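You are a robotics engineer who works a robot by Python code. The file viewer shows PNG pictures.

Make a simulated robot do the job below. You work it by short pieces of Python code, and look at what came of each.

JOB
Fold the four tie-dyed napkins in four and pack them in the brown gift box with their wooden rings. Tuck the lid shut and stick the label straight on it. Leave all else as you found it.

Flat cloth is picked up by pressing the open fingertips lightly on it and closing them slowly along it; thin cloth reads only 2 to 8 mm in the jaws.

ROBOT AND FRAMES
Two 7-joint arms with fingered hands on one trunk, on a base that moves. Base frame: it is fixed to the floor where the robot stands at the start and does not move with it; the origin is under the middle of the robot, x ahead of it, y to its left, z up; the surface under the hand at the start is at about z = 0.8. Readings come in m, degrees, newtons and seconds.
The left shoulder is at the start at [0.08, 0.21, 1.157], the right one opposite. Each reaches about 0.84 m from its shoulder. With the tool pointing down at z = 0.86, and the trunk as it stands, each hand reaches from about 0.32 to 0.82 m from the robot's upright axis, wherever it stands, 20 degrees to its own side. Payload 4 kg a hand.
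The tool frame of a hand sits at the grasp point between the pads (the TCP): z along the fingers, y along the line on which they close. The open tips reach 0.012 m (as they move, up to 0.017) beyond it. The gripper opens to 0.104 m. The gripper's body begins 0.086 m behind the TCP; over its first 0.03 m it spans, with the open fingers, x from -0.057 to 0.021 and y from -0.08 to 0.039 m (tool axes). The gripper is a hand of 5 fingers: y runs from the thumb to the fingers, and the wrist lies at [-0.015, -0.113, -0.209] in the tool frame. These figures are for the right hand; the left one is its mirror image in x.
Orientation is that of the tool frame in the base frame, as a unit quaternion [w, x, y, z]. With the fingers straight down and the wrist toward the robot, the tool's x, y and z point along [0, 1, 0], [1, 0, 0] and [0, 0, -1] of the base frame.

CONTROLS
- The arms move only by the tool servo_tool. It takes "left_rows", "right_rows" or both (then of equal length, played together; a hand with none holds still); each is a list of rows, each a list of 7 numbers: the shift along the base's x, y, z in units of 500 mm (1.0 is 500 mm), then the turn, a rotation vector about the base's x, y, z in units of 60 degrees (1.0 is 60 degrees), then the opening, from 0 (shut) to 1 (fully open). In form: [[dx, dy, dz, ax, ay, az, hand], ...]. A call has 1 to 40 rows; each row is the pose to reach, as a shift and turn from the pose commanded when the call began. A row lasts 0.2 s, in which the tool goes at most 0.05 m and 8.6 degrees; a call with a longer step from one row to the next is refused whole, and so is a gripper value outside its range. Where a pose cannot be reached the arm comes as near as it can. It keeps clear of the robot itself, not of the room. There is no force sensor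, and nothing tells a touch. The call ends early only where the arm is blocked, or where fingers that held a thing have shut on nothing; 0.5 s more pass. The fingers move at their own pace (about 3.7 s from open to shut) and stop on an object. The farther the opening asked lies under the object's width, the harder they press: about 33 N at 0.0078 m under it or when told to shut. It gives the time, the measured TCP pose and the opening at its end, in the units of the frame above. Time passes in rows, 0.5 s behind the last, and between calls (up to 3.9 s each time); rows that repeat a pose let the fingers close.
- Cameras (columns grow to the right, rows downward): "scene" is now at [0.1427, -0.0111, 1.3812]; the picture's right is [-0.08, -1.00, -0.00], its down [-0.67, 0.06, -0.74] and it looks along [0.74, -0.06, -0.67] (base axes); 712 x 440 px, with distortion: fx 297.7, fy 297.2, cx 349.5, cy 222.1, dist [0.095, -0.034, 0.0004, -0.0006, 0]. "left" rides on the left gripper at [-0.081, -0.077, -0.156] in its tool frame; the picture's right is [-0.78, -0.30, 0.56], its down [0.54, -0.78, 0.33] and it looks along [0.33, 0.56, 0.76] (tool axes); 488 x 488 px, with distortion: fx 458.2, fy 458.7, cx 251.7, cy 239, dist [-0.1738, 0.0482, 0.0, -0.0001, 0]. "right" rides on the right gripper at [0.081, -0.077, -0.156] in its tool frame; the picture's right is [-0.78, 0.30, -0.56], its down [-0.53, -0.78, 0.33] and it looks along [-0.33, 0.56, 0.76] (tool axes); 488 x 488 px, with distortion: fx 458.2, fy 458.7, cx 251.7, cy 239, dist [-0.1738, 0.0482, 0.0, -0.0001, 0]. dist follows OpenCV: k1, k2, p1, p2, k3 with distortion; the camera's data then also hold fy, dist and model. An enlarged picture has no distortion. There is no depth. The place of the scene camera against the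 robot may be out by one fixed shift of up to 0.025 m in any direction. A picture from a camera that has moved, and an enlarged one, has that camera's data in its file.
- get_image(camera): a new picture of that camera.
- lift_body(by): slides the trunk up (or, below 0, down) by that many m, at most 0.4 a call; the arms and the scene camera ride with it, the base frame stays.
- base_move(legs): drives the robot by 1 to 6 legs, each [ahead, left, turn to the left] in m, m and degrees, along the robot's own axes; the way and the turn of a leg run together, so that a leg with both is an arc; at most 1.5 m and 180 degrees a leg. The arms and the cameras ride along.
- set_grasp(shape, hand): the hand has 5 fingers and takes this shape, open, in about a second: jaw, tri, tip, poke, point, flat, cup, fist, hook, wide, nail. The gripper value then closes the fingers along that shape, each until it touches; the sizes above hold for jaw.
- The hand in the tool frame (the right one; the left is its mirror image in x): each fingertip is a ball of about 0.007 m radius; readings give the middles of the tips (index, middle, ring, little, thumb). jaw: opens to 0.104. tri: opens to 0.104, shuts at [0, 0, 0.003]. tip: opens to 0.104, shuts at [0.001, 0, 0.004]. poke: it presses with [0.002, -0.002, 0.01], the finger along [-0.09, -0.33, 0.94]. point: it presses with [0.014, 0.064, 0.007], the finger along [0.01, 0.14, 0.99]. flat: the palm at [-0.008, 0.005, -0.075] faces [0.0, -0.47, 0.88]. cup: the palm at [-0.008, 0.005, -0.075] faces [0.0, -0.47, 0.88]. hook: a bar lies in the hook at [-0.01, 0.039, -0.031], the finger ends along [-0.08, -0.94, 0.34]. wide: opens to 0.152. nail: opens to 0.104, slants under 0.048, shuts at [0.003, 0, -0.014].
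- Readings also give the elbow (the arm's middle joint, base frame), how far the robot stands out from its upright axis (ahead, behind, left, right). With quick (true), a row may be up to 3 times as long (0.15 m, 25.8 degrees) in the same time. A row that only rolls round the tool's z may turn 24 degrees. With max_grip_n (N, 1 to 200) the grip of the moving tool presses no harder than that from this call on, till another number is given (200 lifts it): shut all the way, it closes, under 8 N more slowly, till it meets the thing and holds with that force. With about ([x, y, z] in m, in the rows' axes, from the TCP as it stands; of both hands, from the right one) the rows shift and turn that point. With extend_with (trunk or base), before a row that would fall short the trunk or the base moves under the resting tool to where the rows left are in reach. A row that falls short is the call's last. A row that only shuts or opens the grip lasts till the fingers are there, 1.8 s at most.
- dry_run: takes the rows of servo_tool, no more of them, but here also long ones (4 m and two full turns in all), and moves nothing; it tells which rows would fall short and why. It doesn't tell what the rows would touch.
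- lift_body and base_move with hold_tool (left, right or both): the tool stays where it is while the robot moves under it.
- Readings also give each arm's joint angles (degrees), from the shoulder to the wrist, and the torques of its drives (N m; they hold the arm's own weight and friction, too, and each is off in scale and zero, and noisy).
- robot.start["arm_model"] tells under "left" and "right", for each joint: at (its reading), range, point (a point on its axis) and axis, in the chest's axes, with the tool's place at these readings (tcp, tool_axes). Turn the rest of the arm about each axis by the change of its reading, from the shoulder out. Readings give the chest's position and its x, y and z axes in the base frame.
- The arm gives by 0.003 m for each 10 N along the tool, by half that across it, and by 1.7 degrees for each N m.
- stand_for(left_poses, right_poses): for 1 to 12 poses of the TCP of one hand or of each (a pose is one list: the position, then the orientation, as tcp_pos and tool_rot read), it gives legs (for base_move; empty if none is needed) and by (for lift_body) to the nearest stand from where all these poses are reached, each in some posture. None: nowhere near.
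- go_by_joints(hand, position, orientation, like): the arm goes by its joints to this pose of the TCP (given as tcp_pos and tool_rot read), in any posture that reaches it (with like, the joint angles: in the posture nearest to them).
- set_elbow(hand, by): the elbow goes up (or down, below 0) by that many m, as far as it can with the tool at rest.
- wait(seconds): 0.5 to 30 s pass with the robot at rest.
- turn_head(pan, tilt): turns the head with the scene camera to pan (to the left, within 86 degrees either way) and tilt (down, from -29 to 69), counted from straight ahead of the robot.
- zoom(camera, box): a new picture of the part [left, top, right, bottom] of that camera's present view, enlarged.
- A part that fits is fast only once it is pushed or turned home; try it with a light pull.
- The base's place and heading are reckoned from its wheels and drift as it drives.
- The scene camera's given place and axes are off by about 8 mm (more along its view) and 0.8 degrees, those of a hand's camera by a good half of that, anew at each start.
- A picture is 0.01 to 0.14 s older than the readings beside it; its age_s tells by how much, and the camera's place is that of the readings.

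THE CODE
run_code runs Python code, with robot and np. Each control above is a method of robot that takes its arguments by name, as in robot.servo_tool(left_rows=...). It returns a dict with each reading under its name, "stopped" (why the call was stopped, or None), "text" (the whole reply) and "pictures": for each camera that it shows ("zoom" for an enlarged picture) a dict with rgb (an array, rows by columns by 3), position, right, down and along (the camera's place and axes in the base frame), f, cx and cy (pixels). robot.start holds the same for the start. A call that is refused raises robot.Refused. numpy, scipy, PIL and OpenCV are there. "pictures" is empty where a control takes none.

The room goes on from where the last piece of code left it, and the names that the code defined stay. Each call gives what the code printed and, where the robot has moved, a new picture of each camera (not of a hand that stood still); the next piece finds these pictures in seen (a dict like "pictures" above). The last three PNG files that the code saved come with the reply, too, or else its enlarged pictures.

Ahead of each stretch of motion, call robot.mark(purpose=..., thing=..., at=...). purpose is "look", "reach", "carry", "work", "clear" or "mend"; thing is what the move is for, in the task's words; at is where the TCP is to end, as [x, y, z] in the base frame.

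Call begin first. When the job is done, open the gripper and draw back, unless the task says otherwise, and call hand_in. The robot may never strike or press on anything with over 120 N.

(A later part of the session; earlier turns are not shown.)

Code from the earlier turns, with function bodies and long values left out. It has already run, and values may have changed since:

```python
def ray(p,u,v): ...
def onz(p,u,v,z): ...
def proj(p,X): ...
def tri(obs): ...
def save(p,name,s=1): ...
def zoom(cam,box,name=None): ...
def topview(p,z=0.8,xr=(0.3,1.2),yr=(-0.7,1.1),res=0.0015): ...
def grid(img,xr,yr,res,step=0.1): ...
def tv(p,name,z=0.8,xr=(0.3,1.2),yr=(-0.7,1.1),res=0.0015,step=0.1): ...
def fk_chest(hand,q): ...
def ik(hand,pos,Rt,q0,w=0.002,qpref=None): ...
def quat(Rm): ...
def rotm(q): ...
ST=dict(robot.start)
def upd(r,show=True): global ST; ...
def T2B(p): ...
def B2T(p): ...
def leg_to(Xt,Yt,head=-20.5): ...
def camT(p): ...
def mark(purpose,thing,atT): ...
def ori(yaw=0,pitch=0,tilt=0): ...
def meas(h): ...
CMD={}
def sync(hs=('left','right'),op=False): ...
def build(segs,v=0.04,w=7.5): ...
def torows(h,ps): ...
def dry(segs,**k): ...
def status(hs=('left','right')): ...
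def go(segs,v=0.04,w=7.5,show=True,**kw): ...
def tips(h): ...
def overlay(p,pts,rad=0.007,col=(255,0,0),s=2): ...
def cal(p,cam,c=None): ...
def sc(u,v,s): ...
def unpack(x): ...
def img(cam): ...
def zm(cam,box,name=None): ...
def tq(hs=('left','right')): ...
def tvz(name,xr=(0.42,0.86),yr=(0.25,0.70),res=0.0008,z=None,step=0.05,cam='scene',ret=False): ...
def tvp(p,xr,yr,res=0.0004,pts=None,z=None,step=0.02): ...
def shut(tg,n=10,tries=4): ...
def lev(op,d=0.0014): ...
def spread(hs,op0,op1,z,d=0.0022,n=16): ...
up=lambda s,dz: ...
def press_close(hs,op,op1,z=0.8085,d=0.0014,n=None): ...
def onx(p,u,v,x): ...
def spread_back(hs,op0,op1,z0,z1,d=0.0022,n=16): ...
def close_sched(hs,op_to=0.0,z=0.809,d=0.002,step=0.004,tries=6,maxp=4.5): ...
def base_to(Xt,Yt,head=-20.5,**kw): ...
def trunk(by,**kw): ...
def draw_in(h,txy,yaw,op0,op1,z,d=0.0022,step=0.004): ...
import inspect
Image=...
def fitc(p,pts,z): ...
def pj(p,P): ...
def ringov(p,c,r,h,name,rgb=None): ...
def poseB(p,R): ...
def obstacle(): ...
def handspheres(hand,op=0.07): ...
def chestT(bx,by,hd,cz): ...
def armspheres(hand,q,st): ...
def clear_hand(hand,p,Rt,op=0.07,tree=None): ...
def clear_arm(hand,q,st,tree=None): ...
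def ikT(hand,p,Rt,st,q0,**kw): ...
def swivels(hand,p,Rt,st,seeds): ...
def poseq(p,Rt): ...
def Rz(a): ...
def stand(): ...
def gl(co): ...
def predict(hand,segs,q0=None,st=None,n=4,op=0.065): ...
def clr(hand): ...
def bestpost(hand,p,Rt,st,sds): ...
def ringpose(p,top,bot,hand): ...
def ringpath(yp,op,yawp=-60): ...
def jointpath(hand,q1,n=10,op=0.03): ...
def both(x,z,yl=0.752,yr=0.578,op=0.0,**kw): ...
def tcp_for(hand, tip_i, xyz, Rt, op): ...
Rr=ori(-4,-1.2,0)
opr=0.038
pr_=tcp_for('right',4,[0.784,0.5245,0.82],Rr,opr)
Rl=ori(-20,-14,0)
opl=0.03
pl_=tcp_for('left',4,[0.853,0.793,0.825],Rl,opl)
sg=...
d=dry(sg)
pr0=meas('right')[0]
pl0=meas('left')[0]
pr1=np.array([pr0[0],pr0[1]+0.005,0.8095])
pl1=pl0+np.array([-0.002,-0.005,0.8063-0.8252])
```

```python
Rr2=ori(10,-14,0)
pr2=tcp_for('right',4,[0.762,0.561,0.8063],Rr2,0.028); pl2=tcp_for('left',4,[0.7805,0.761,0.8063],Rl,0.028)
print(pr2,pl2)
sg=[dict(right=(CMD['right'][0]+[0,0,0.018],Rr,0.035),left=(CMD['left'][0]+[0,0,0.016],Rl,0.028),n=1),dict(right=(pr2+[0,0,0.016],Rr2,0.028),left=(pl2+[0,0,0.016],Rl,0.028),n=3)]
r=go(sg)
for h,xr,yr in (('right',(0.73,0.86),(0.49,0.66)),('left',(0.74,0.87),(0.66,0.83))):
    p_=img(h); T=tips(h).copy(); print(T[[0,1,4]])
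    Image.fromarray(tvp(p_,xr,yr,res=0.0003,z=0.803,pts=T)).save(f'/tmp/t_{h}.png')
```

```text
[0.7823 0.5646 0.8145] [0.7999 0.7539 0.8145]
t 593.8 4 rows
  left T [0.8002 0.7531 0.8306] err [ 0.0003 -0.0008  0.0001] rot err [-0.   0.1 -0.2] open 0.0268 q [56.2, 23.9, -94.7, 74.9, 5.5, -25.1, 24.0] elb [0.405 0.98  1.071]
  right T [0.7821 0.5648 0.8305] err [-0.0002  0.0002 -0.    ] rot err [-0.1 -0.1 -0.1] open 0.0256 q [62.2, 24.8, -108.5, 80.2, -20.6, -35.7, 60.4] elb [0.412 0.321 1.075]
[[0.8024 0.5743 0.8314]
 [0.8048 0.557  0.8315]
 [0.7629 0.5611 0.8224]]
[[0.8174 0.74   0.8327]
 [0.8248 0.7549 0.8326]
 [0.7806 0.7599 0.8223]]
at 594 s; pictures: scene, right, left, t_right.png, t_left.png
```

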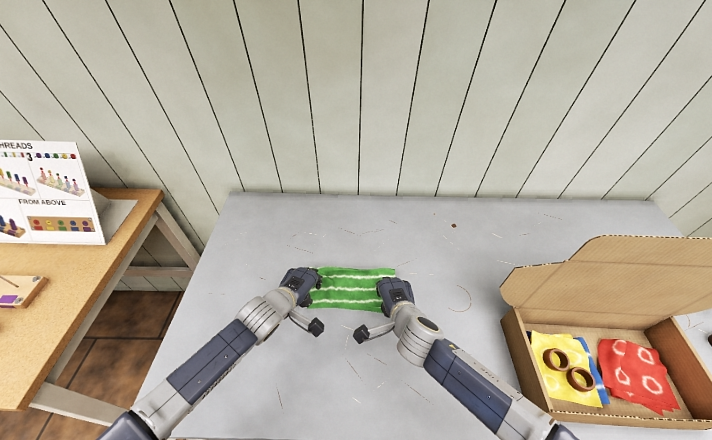

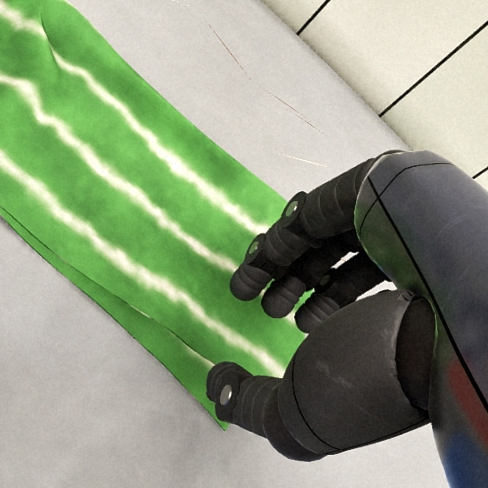

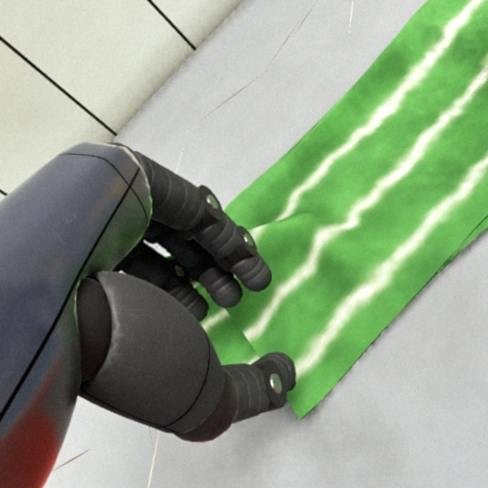

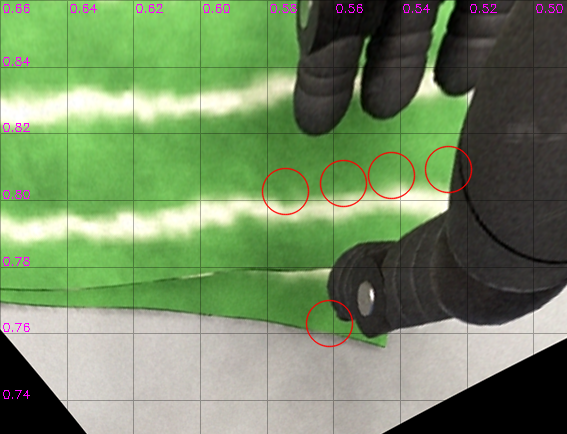

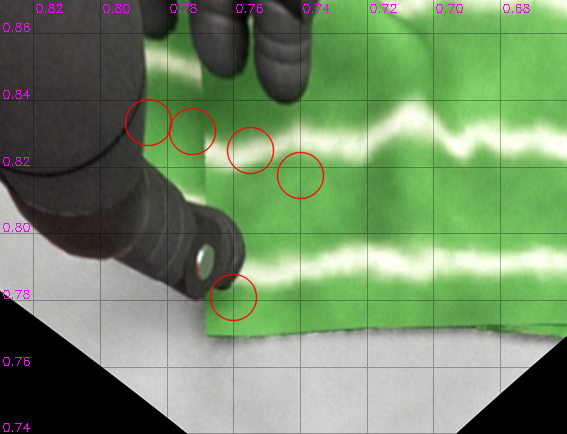

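```python
pr3=pr2+[0.002,-0.007,0]; pl3=pl2+[-0.0025,0.001,0]
r=go([dict(right=(pr3+[0,0,0.007],Rr2,0.028),left=(pl3+[0,0,0.007],Rl,0.028),n=1),dict(right=(pr3,Rr2,0.028),left=(pl3,Rl,0.028),n=2),dict(right=(pr3+[0.005,-0.025,0],Rr2,0.028),n=4),
      dict(right=(pr3+[0.003,-0.025,0.03],Rr2,0.028),left=(pl3+[0,0,0.03],Rl,0.028),n=2)])
mark('reach','green napkin',[0.83,0.645,0.81])
sg=[dict(left=([0.82,0.72,0.91],ori(-55,-3,0),0.07),right=([0.68,0.45,0.98],ori(15,0,0),0.06))]
predict('right',sg,n=3)
r=go(sg); clr('right')
tvz('/tmp/t.png',xr=(0.70,0.96),yr=(0.48,0.86),res=0.0005,step=0.02)
```

```text
t 596.2 9 rows
  left T [0.797  0.7541 0.8443] err [-0.0004 -0.0009 -0.0002] rot err [-0.1  0.2 -0.2] open 0.0255 q [59.0, 24.2, -96.6, 78.5, 6.6, -27.5, 22.9] elb [0.4   0.983 1.072]
  right T [0.7869 0.5318 0.8439] err [-0.0004 -0.0007 -0.0006] rot err [-0.2 -0.  -0.2] open 0.0268 q [67.2, 30.3, -112.1, 83.6, -14.8, -34.7, 58.4] elb [0.412 0.294 1.089]
[0.68 0.45 0.98] hand 0.073 arm 0.117 err 0.0 [  82.   67. -120.  121.   27.  -50.   48.]
t 597.7 5 rows
  left T [0.8207 0.7192 0.9111] err [ 0.0007 -0.0008  0.0011] rot err [ 0.3 -0.3 -0.1] open 0.0686 q [32.0, 68.7, -111.6, 70.9, 89.3, -24.7, -20.8] elb [0.581 1.035 1.244]
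  right T [0.6795 0.4492 0.9798] err [-0.0005 -0.0008 -0.0002] rot err [-0.1 -0.1 -0.3] open 0.0606 q [81.0, 67.1, -120.3, 120.8, 26.4, -50.6, 48.8] elb [0.397 0.167 1.238]
right clear hand [0.073 0.168] arm [0.129 0.294]
at 598 s; pictures: scene, right, left, t.png
```

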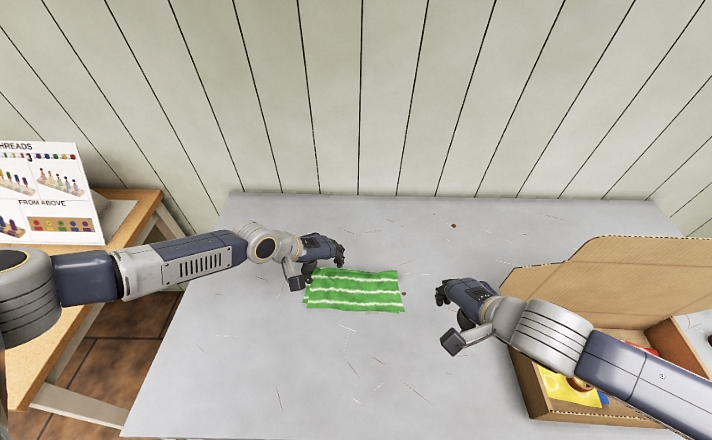

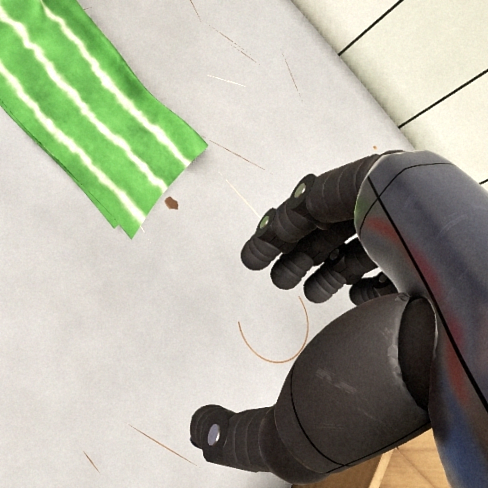

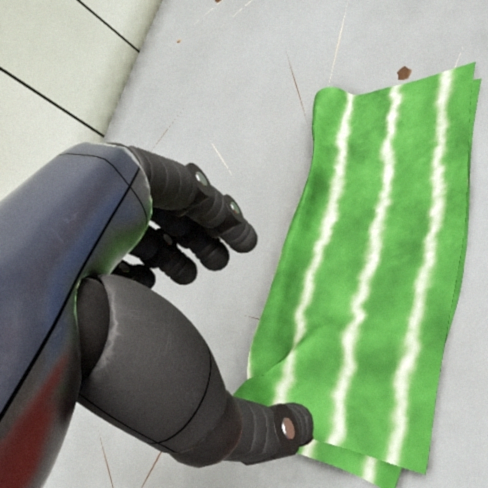

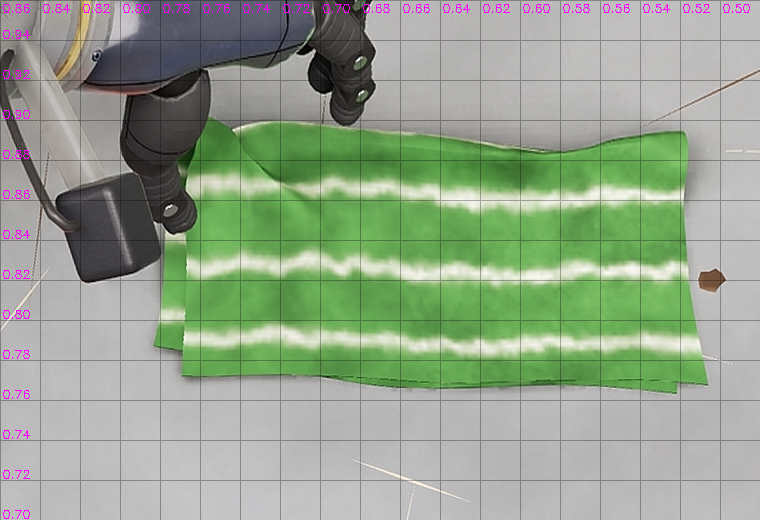

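```python
sync()
hs={'left':([0.821,0.646],-90)}
hov,prs,cl=press_close(hs,0.074,0.04,z=0.809,d=0.0018)
d=dry([hov,prs])
if 'every row' in d['text']:
    r=go([hov]); r=go([prs]); print(tips('left')[[0,1,2,4]])
    mark('work','green napkin',[0.821,0.646,0.81])
    close_sched(hs,op_to=0.04,z=0.809,d=0.0018,step=0.003)
    print(tips('left')[[0,1,2,4]])
    tvz('/tmp/t.png',xr=(0.70,0.96),yr=(0.48,0.86),res=0.0005,step=0.02)
```

```text
9 rows: every row is in reach
left fingertips at the last pose, as now bent (base frame): [[0.974, 0.281, 0.805], [0.99, 0.275, 0.805], [1.006, 0.269, 0.809], [1.02, 0.262, 0.822], [1.009, 0.358, 0.804]]
t 599.4 5 rows
  left T [0.8195 0.646  0.8239] err [-0.0015 -0.     -0.0011] rot err [-0.1  0.5 -0. ] open 0.0732 q [0.0, 55.4, -83.6, 22.3, 115.1, -52.9, -91.4] elb [0.6   0.891 1.173]
t 600.4 4 rows
  left T [0.8205 0.6444 0.8116] err [-0.0005 -0.0016  0.0026] rot err [ 0.2  0.4 -0. ] open 0.0733 q [-4.4, 54.9, -80.7, 15.1, 116.9, -53.8, -95.8] elb [0.6   0.871 1.17 ]
[[0.814  0.6006 0.8082]
 [0.8313 0.6004 0.8078]
 [0.849  0.5991 0.8119]
 [0.8201 0.6899 0.8077]]
  left T [0.8216 0.6438 0.8101] err [ 0.0006 -0.0022  0.0011] rot err [-0.   0.4 -0.1] open 0.0276 q [-4.8, 54.8, -79.7, 13.8, 117.7, -54.3, -97.5] elb [0.598 0.87  1.169]
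[[0.8151 0.6268 0.809 ]
 [0.832  0.6229 0.8092]
 [0.8499 0.6245 0.8092]
 [0.8206 0.6529 0.8105]]
at 604 s; pictures: scene, left, t.png
```

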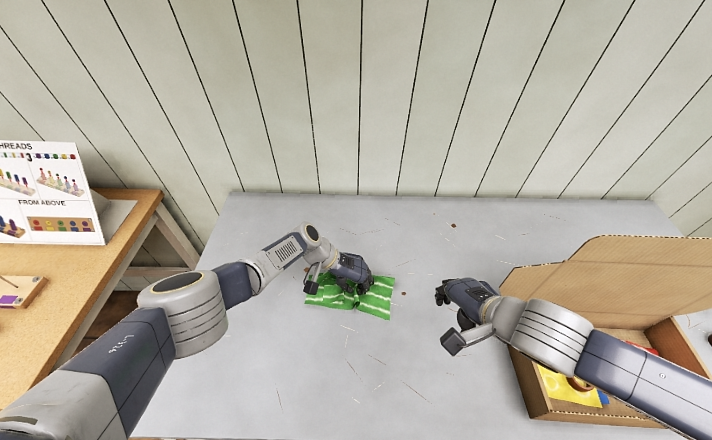

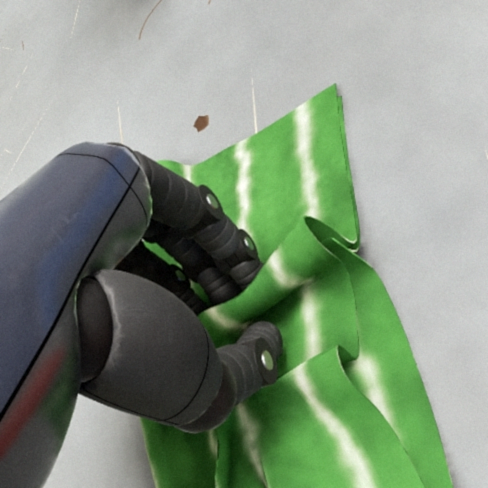

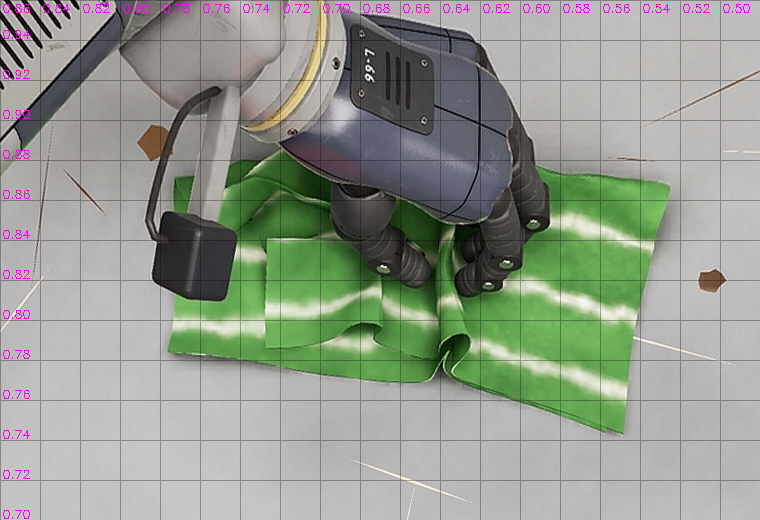

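```python
mark('mend','green napkin',[0.821,0.68,0.81])
sg=[]
for op in np.arange(0.03,0.0921,0.005):
    sg.append(dict(left=([0.821,0.625+op/2+0.007,0.8098],ori(-90,lev(op,0.0016),0),op),n=1))
r=go(sg); print(tips('left')[[0,1,2,4]])
tvz('/tmp/t.png',xr=(0.70,0.96),yr=(0.48,0.86),res=0.0005,step=0.02)
```

```text
t 607.6 13 rows
  left T [0.8212 0.6746 0.8112] err [ 0.0002 -0.0024  0.0014] rot err [ 0.   0.3 -0. ] open 0.0922 q [1.7, 54.7, -84.5, 19.2, 117.7, -54.3, -96.6] elb [0.598 0.897 1.17 ]
[[0.8153 0.6219 0.8081]
 [0.8322 0.6207 0.8087]
 [0.8492 0.622  0.8119]
 [0.8207 0.7306 0.8077]]
at 608 s; pictures: scene, left, t.png
```

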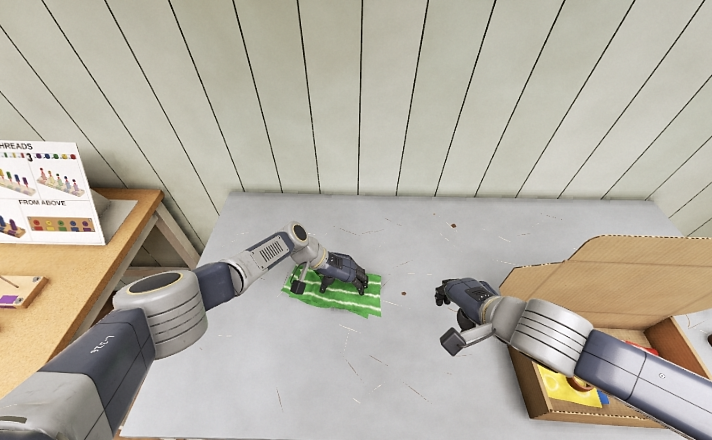

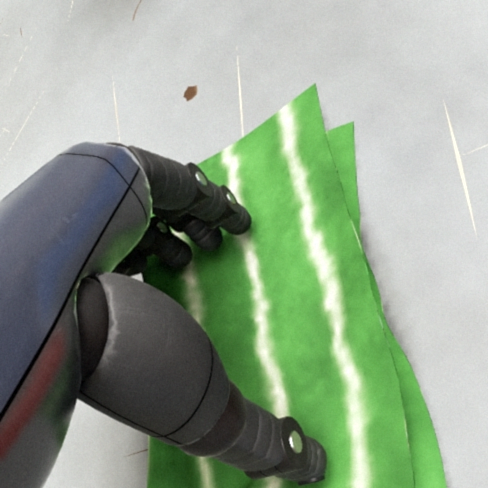

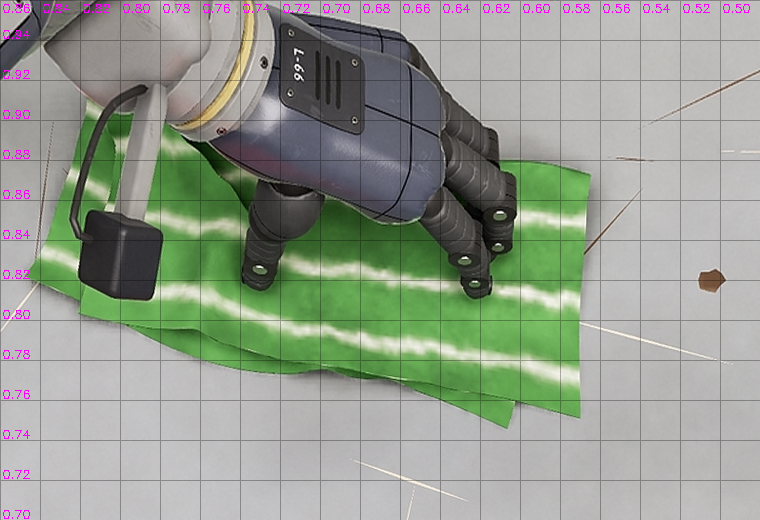

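```python
r=go([dict(left=([0.821,0.69,0.84],ori(-88,-1,0),0.092),n=2),dict(left=([0.82,0.76,0.90],ori(-78,-2,0),0.08),n=2)])
tvz('/tmp/t.png',xr=(0.70,0.96),yr=(0.52,0.90),res=0.0005,step=0.02)
p_=img('left'); Image.fromarray(tvp(p_,(0.72,0.94),(0.55,0.87),res=0.0005,z=0.803)).save('/tmp/t_left.png')
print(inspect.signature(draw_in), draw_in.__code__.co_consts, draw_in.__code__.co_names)
```

```text
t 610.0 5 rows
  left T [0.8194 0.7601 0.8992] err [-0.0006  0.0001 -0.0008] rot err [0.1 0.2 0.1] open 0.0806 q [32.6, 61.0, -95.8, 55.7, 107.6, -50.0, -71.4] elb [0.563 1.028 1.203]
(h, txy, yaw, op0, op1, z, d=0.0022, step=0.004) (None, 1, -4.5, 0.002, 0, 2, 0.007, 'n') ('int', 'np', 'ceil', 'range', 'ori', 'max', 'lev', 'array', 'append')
at 610 s; pictures: scene, left, t.png, t_left.png
```

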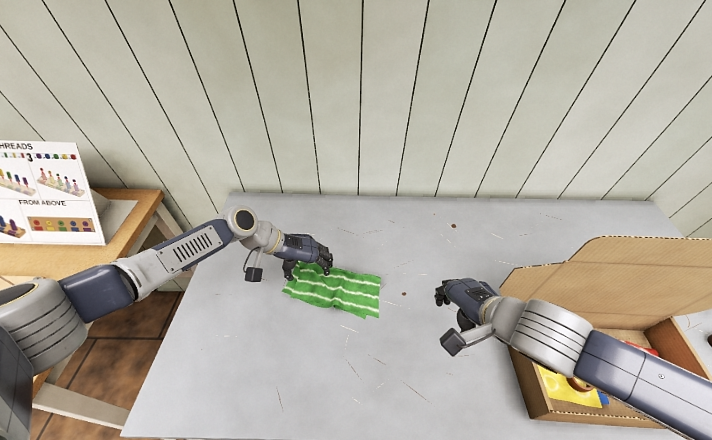

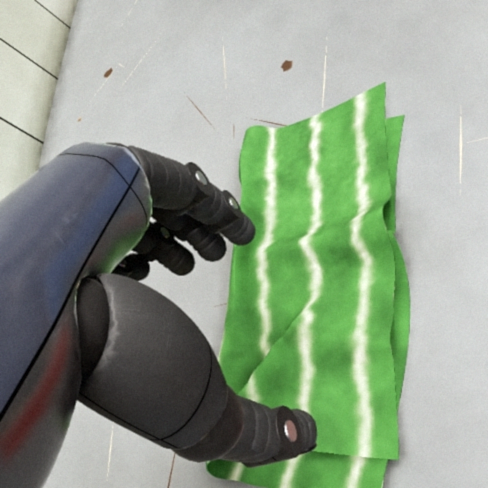

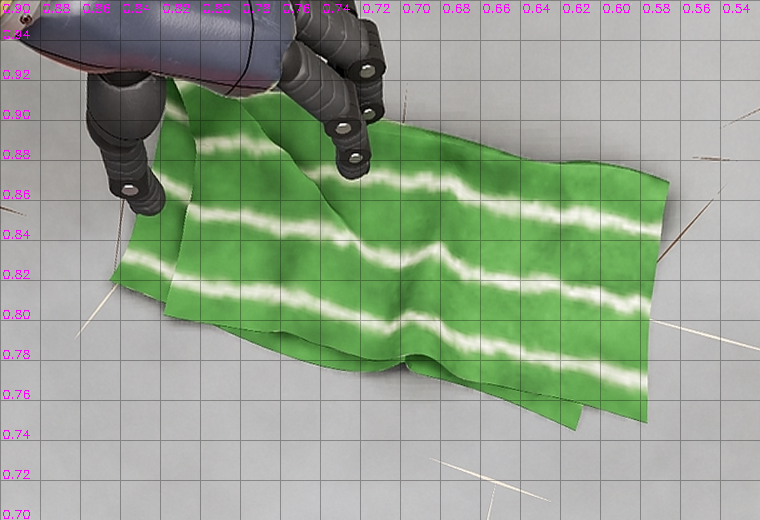

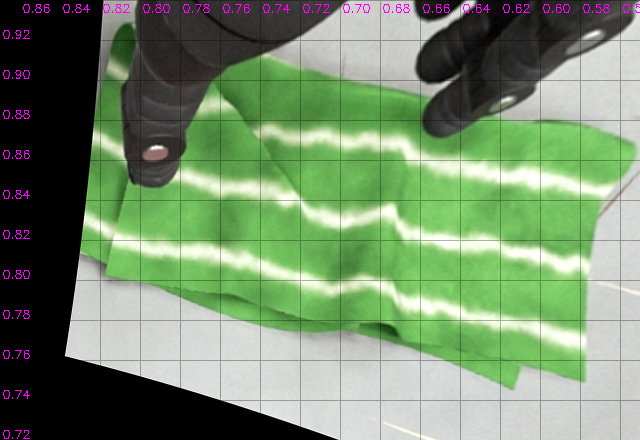

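```python
yaw=-101; yv=np.array([np.cos(np.radians(yaw)),np.sin(np.radians(yaw))])
cen=np.array([0.828,0.696]); op0=0.066
th=cen-yv*(op0/2+0.008)
def drawseg(op,z=0.8095,d=0.0014):
    c=th+yv*(op/2+0.008); return dict(left=([c[0],c[1],z],ori(yaw,max(-4.5,lev(op,d)),0),op),n=1)
s_=drawseg(op0)
mark('reach','green napkin',list(s_['left'][0]))
r=go([dict(left=([cen[0],cen[1],0.83],s_['left'][1],op0),n=3),dict(left=s_['left'],n=3)]); print(tips('left')[[0,1,2,4]])
mark('work','green napkin',list(s_['left'][0]))
r=go([drawseg(op) for op in np.arange(0.062,0.0419,-0.004)]); print(tips('left')[[0,1,2,4]])
tvz('/tmp/t.png',xr=(0.70,0.96),yr=(0.52,0.90),res=0.0005,step=0.02)
```

```text
t 612.4 7 rows
  left T [0.8258 0.6966 0.8231] err [-0.0022  0.0006  0.0136] rot err [-0.1  0.3  0.3] open 0.0657 q [-5.0, 57.8, -79.3, 4.2, 118.9, -67.2, -112.0] elb [0.608 0.868 1.183]
[[0.8125 0.6585 0.8197]
 [0.8294 0.6551 0.8203]
 [0.8456 0.6517 0.8233]
 [0.8336 0.7369 0.8197]]
t 614.0 6 rows
  left T [0.8273 0.7081 0.8229] err [-0.003   0.0003  0.0134] rot err [0.2 0.3 0.3] open 0.0431 q [-4.3, 57.9, -78.9, 3.1, 118.7, -68.3, -113.4] elb [0.608 0.871 1.184]
[[0.8165 0.6815 0.8202]
 [0.8323 0.6778 0.8195]
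 [0.8487 0.6741 0.8232]
 [0.8327 0.7356 0.8202]]
at 614 s; pictures: scene, left, t.png
```

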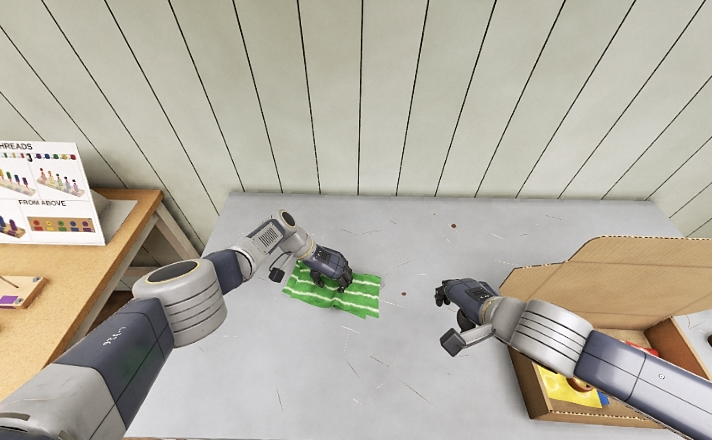

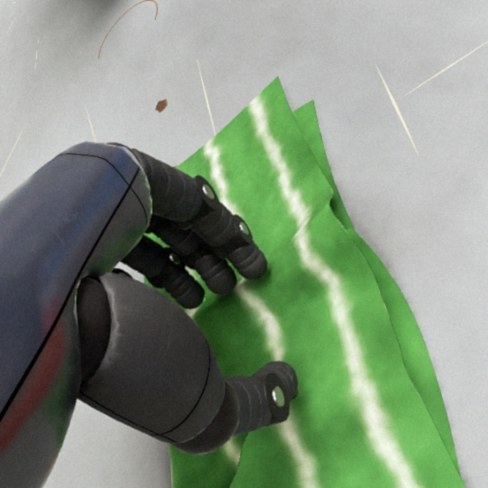

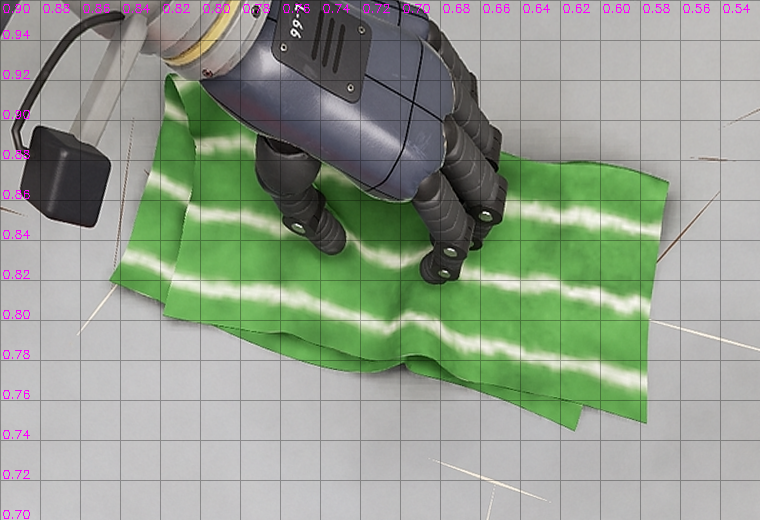

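```python
mark('reach','green napkin',list(s_['left'][0]))
r=go([dict(left=([cen[0],cen[1],0.885],s_['left'][1],op0),n=2)])
trunk(-0.05); status()
sg=[dict(left=([cen[0],cen[1],0.825],s_['left'][1],op0),n=1),dict(left=s_['left'],n=3)]
d=dry(sg)
if 'every row' in d['text']:
    r=go(sg[:1]); r=go(sg[1:]); print(tips('left')[[0,1,2,4]])
    mark('work','green napkin',list(s_['left'][0]))
    r=go([drawseg(op) for op in np.arange(0.062,0.0419,-0.004)]); print(tips('left')[[0,1,2,4]])
    tvz('/tmp/t.png',xr=(0.70,0.96),yr=(0.52,0.90),res=0.0005,step=0.02)
```

```text
t 615.0 2 rows
  left T [0.825  0.6972 0.8991] err [-0.003   0.0012  0.0141] rot err [-0.1  0.2  0.4] open 0.0636 q [11.9, 63.2, -88.8, 34.9, 114.4, -65.1, -92.8] elb [0.61  0.946 1.21 ]
chest z 1.2952 None
  left T [0.8243 0.6978 0.85  ] err [0. 0. 0.] rot err [0. 0. 0.] open 0.0644 q [12.2, 63.4, -89.3, 35.3, 114.8, -65.0, -92.7] elb [0.611 0.947 1.161]
  right T [0.6798 0.4494 0.9297] err [0. 0. 0.] rot err [0. 0. 0.] open 0.0616 q [81.1, 67.1, -120.2, 120.9, 26.6, -50.6, 48.6] elb [0.397 0.167 1.188]
4 rows: every row is in reach
left fingertips at the last pose, as now bent (base frame): [[0.994, 0.33, 0.804], [1.008, 0.321, 0.804], [1.022, 0.311, 0.808], [1.034, 0.302, 0.82], [1.041, 0.395, 0.804]]
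t 617.5 1 rows
  left T [0.8292 0.6942 0.8234] err [ 0.0012 -0.0018 -0.0016] rot err [ 0.4 -0.1 -0.2] open 0.0644 q [6.9, 61.3, -86.8, 26.3, 115.3, -65.2, -98.3] elb [0.612 0.922 1.15 ]
t 618.5 3 rows
  left T [0.8296 0.6936 0.8115] err [ 0.0016 -0.0024  0.002 ] rot err [ 0.4 -0.4 -0.1] open 0.0642 q [4.0, 60.4, -85.3, 21.2, 115.9, -65.4, -101.3] elb [0.612 0.909 1.146]
[[0.8157 0.6554 0.8073]
 [0.8327 0.6511 0.8088]
 [0.8492 0.648  0.8123]
 [0.8381 0.7348 0.8081]]
t 620.1 6 rows
  left T [0.8321 0.7046 0.812 ] err [ 0.0018 -0.0031  0.0025] rot err [ 0.1 -0.3 -0.1] open 0.0418 q [5.0, 60.3, -84.4, 20.2, 116.0, -66.7, -103.2] elb [0.611 0.913 1.145]
[[0.8207 0.6767 0.8089]
 [0.8378 0.6741 0.8086]
 [0.8541 0.6703 0.8121]
 [0.8372 0.7323 0.809 ]]
at 620 s; pictures: scene, right, left, t.png
```

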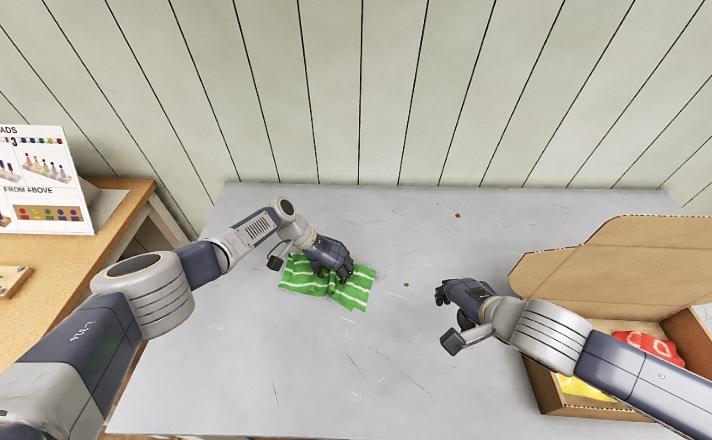

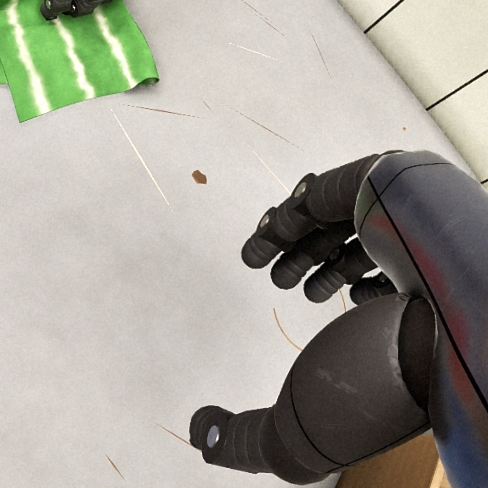

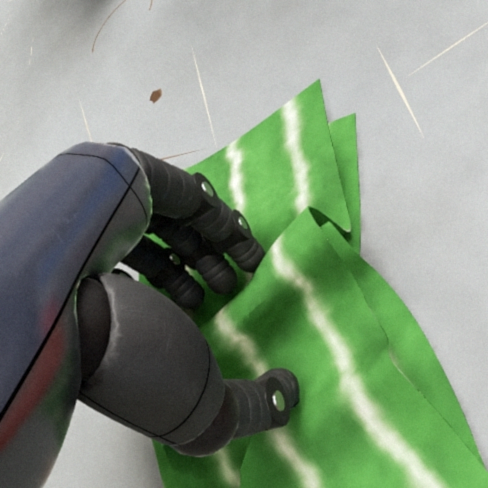

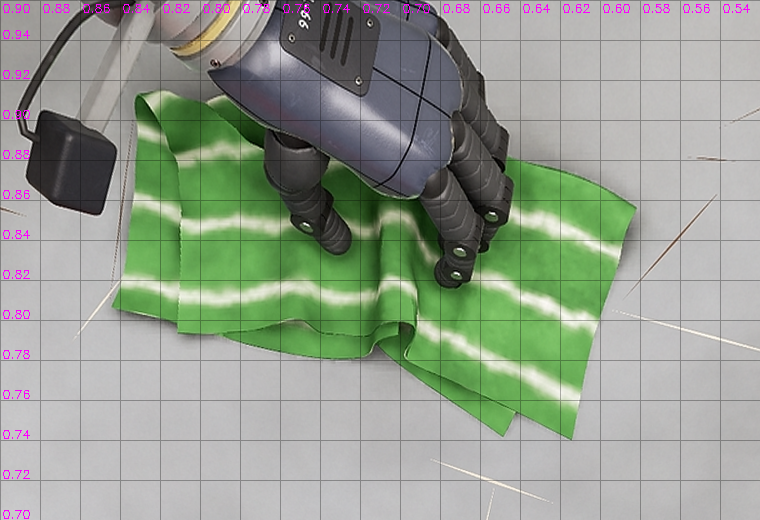

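```python
r=go([drawseg(op) for op in np.arange(0.038,0.0019,-0.004)]+[drawseg(0.0)]); print(tips('left')[[0,1,2,4]], r['stopped'])
if ST['left_opening']>0.009:
    c=th+yv*0.008
    close_sched({'left':(list(c),yaw)},op_to=0.0,z=0.8095,d=0.0014)
c=CMD['left'][0]
mark('carry','green napkin',[0.80,0.70,1.0])
r=go([dict(left=([c[0],c[1],0.855],ori(-97,-2,0),0.0),n=3)])
zm('scene',[275,240,385,320],'/tmp/z.png')
```

```text
t 624.0 11 rows
  left T [0.8363 0.7252 0.8106] err [ 0.002  -0.0032  0.0011] rot err [ 0.1 -0.2 -0.1] open 0.0059 q [4.8, 60.0, -81.0, 13.8, 118.0, -71.1, -110.2] elb [0.61  0.912 1.143]
[[0.8195 0.7191 0.8081]
 [0.8447 0.7125 0.8084]
 [0.8623 0.7136 0.8108]
 [0.834  0.7219 0.8135]] None
t 625.2 3 rows
  left T [0.836  0.7268 0.8535] err [ 0.0017 -0.0016 -0.0015] rot err [ 0.4 -0.2 -0.3] open 0.0021 q [15.8, 63.5, -88.6, 35.3, 114.7, -65.5, -93.1] elb [0.606 0.963 1.161]
at 625 s; pictures: scene, left, z.png
```

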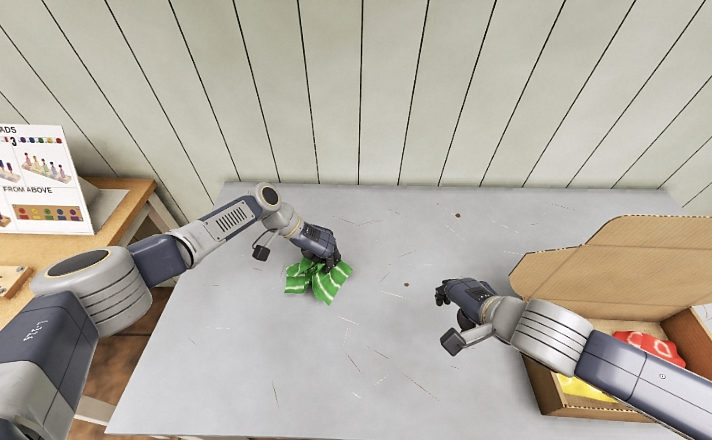

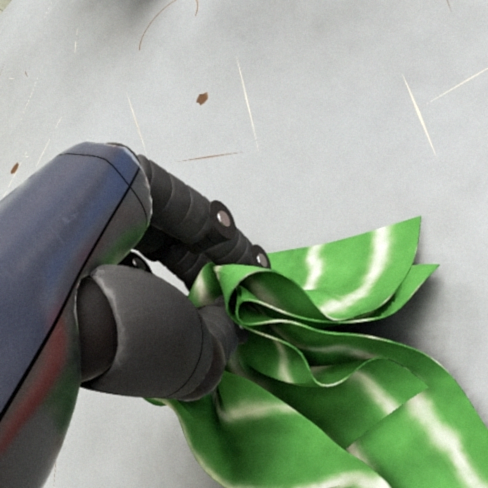

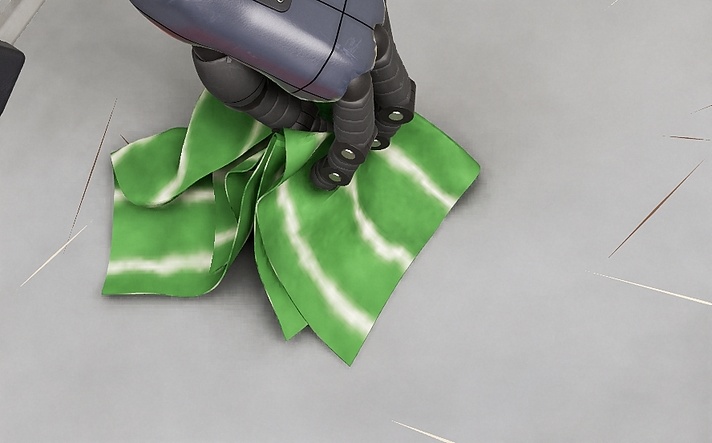

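```python
r=go([dict(left=([0.825,0.72,0.93],ori(-93,-1,0),0.0),v=0.03),dict(left=([0.79,0.69,1.0],ori(-90,0,0),0.0),v=0.03)])
ps=zm('scene',[275,205,395,310],'/tmp/z.png')
pr=zm('right',[0,0,244,244],'/tmp/z2.png')
```

```text
t 626.8 6 rows
  left T [0.7909 0.6887 0.9993] err [ 0.0009 -0.0013 -0.0007] rot err [ 0.6 -0.2 -0.3] open 0.0021 q [27.5, 78.8, -92.6, 72.5, 109.2, -60.2, -55.2] elb [0.604 1.024 1.238]
at 627 s; pictures: scene, left, z.png, z2.png
```

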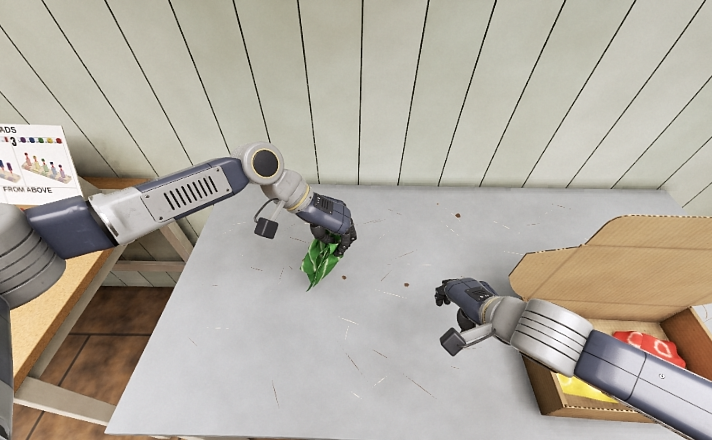

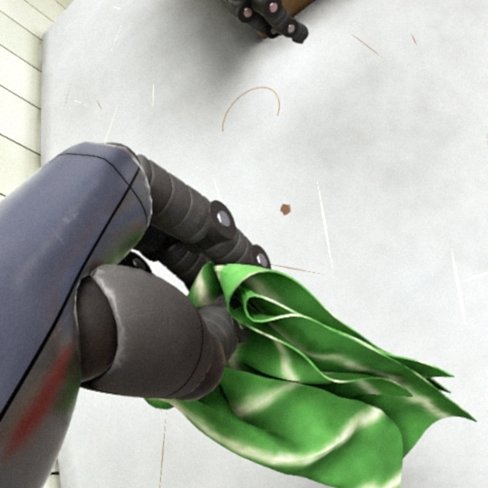

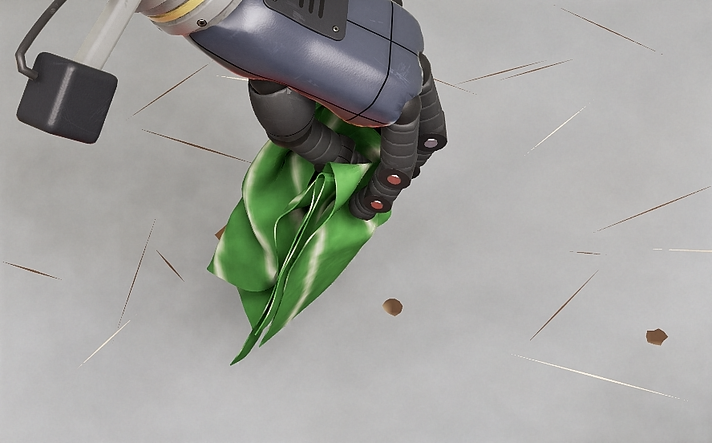

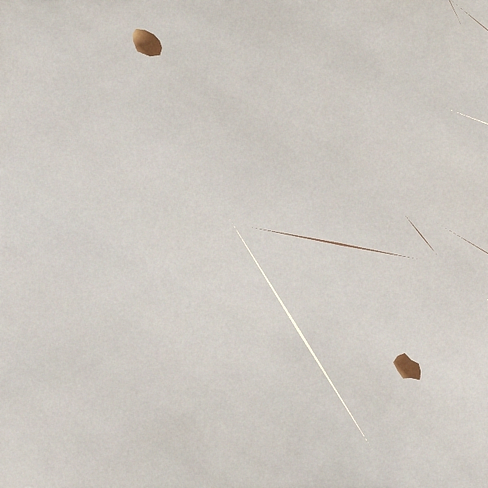

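```python
pl=img('left')
for a,b in [((232,365),(476,420)),((259,346),(455,377)),((208,268),(402,486)),((325,173),(240,290))]:
    print(tri([(ps,)+a,(pl,)+b]))
zm('left',[150,230,488,488],'/tmp/z.png')
zm('scene',[295,225,360,297],'/tmp/z2.png')
print(ST['left_fingertips'])
```

```text
(array([0.7436, 0.7511, 0.9021]), [0.0004, 0.0004])
(array([0.7387, 0.7328, 0.9338]), [0.0008, 0.0008])
(array([0.7815, 0.7651, 0.9368]), [0.0002, 0.0002])
(array([0.7715, 0.696 , 1.0397]), [0.0002, 0.0002])
[[-0.0079, 0.0089, 0.0039], [0.0132, 0.0144, 0.0058], [0.0279, 0.0042, 0.001], [0.0432, 0.0061, -0.0119], [0.0041, 0.008, -0.0044]]
at 628 s; pictures: z.png, z2.png
```

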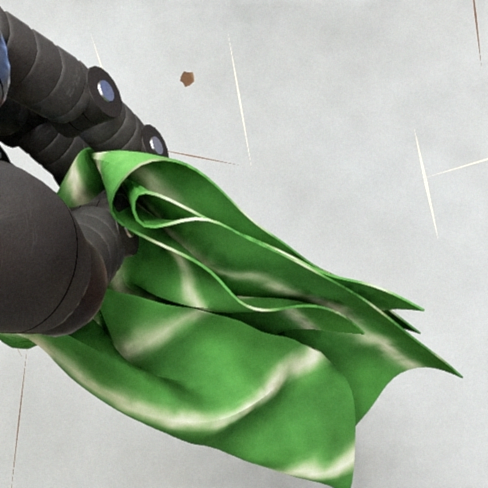

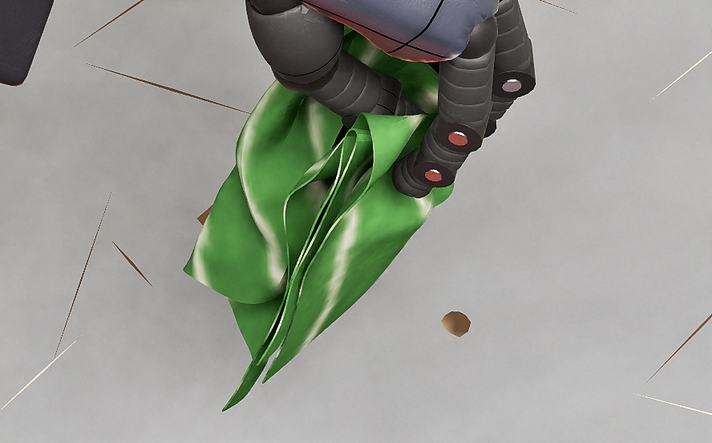

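```python
mark('mend','green napkin',[0.79,0.58,0.825])
RLm=ori(-90,0,0)
P=[(0.69,0.915),(0.665,0.89),(0.635,0.865),(0.60,0.838),(0.575,0.824)]
sg=[dict(left=([0.79,y,z],RLm,0.0),n=2) for y,z in P]
sg[0]['right']=([0.60,0.38,0.98],ori(15,0,0),0.06)
predict('right',sg[:1],n=2)
d=dry(sg)
if 'every row' in d['text']:
    r=go(sg)
    tvz('/tmp/t.png',xr=(0.68,0.92),yr=(0.48,0.80),res=0.0005,step=0.02)
    zm('scene',[310,255,410,325],'/tmp/z2.png')
```

```text
[0.6  0.38 0.98] hand 0.061 arm 0.143 err 0.0 [ 104.   91. -126.  134.   38.  -32.   40.]
11 rows: every row is in reach
left fingertips at the last pose, as now bent (base frame): [[0.931, 0.255, 0.818], [0.949, 0.242, 0.816], [0.967, 0.247, 0.821], [0.98, 0.24, 0.834], [0.944, 0.251, 0.826]]
right fingertips at the last pose, as now bent (base frame): [[0.733, 0.149, 0.975], [0.73, 0.132, 0.975], [0.729, 0.116, 0.979], [0.731, 0.1, 0.992], [0.657, 0.15, 0.977]]
t 630.3 11 rows
  left T [0.7914 0.5739 0.8227] err [ 0.0014 -0.0011 -0.0013] rot err [ 0.6 -0.2 -0.4] open 0.0021 q [0.1, 60.5, -92.4, 40.4, 108.4, -45.9, -68.3] elb [0.616 0.891 1.148]
  right T [0.5998 0.3802 0.9796] err [-0.0002  0.0002 -0.0004] rot err [-0.2  0.2  0.3] open 0.0617 q [103.9, 90.0, -125.1, 134.1, 39.5, -33.2, 38.6] elb [0.283 0.156 1.306]
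at 630 s; pictures: scene, right, left, t.png, z2.png
```

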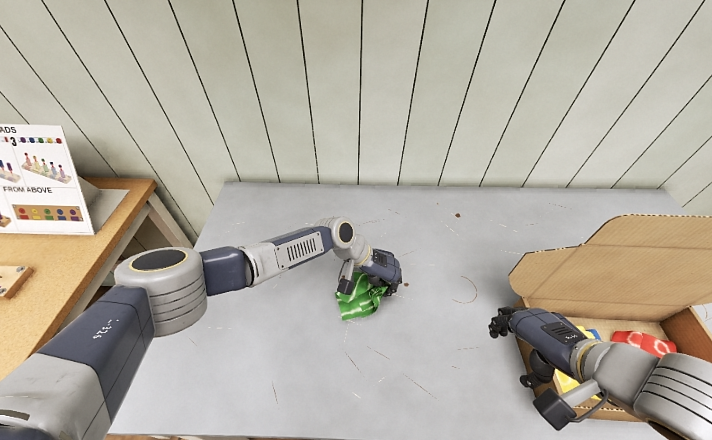

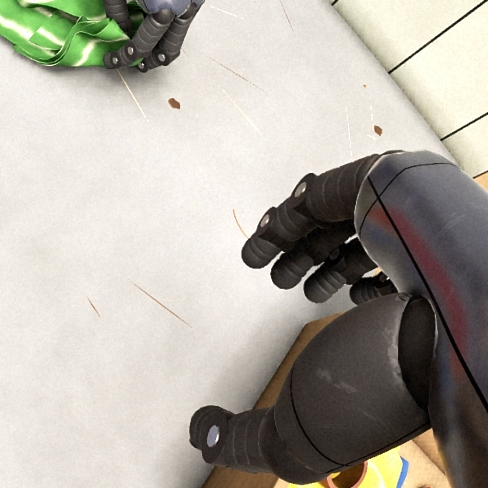

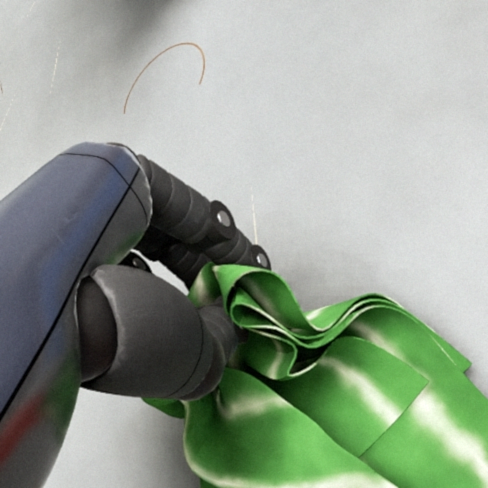

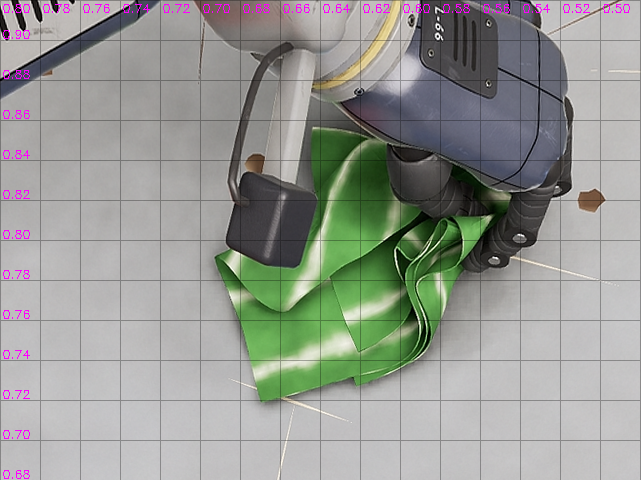

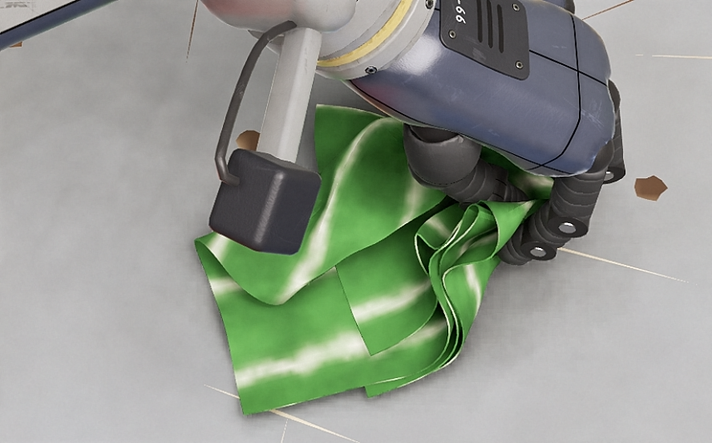

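```python
sync()
mark('mend','green napkin',[0.79,0.62,0.815])
sg=[dict(left=([0.791,0.574,0.8165],ori(-90,-4,0),0.0),n=1)]
for op in np.arange(0.006,0.0901,0.006):
    sg.append(dict(left=([0.791,0.574+op/2,0.8145 if op>0.015 else 0.816],ori(-90,min(-3.0,lev(op,0.004)) if op>0.03 else -6,0),op),n=1))
r=go(sg); print(tips('left')[[0,1,2,4]])
r=go([dict(left=([0.791,0.62,0.845],ori(-90,-3,0),0.09),n=2)])
tvz('/tmp/t.png',xr=(0.68,0.92),yr=(0.48,0.80),res=0.0005,step=0.02)
```

```text
t 634.0 16 rows
  left T [0.7905 0.6183 0.8146] err [-0.0005 -0.0007  0.0001] rot err [-0.4  0.3 -0. ] open 0.0914 q [9.6, 57.1, -91.3, 44.0, 110.2, -47.5, -76.4] elb [0.599 0.932 1.132]
[[0.7839 0.5653 0.8138]
 [0.8011 0.5654 0.814 ]
 [0.8183 0.5652 0.8177]
 [0.7906 0.6754 0.809 ]]
t 634.9 2 rows
  left T [0.7905 0.6196 0.8449] err [-0.0005 -0.0004 -0.0001] rot err [-0.3  0.3 -0. ] open 0.091 q [12.6, 59.8, -92.1, 50.2, 107.9, -48.6, -70.8] elb [0.603 0.947 1.145]
at 635 s; pictures: scene, left, t.png
```

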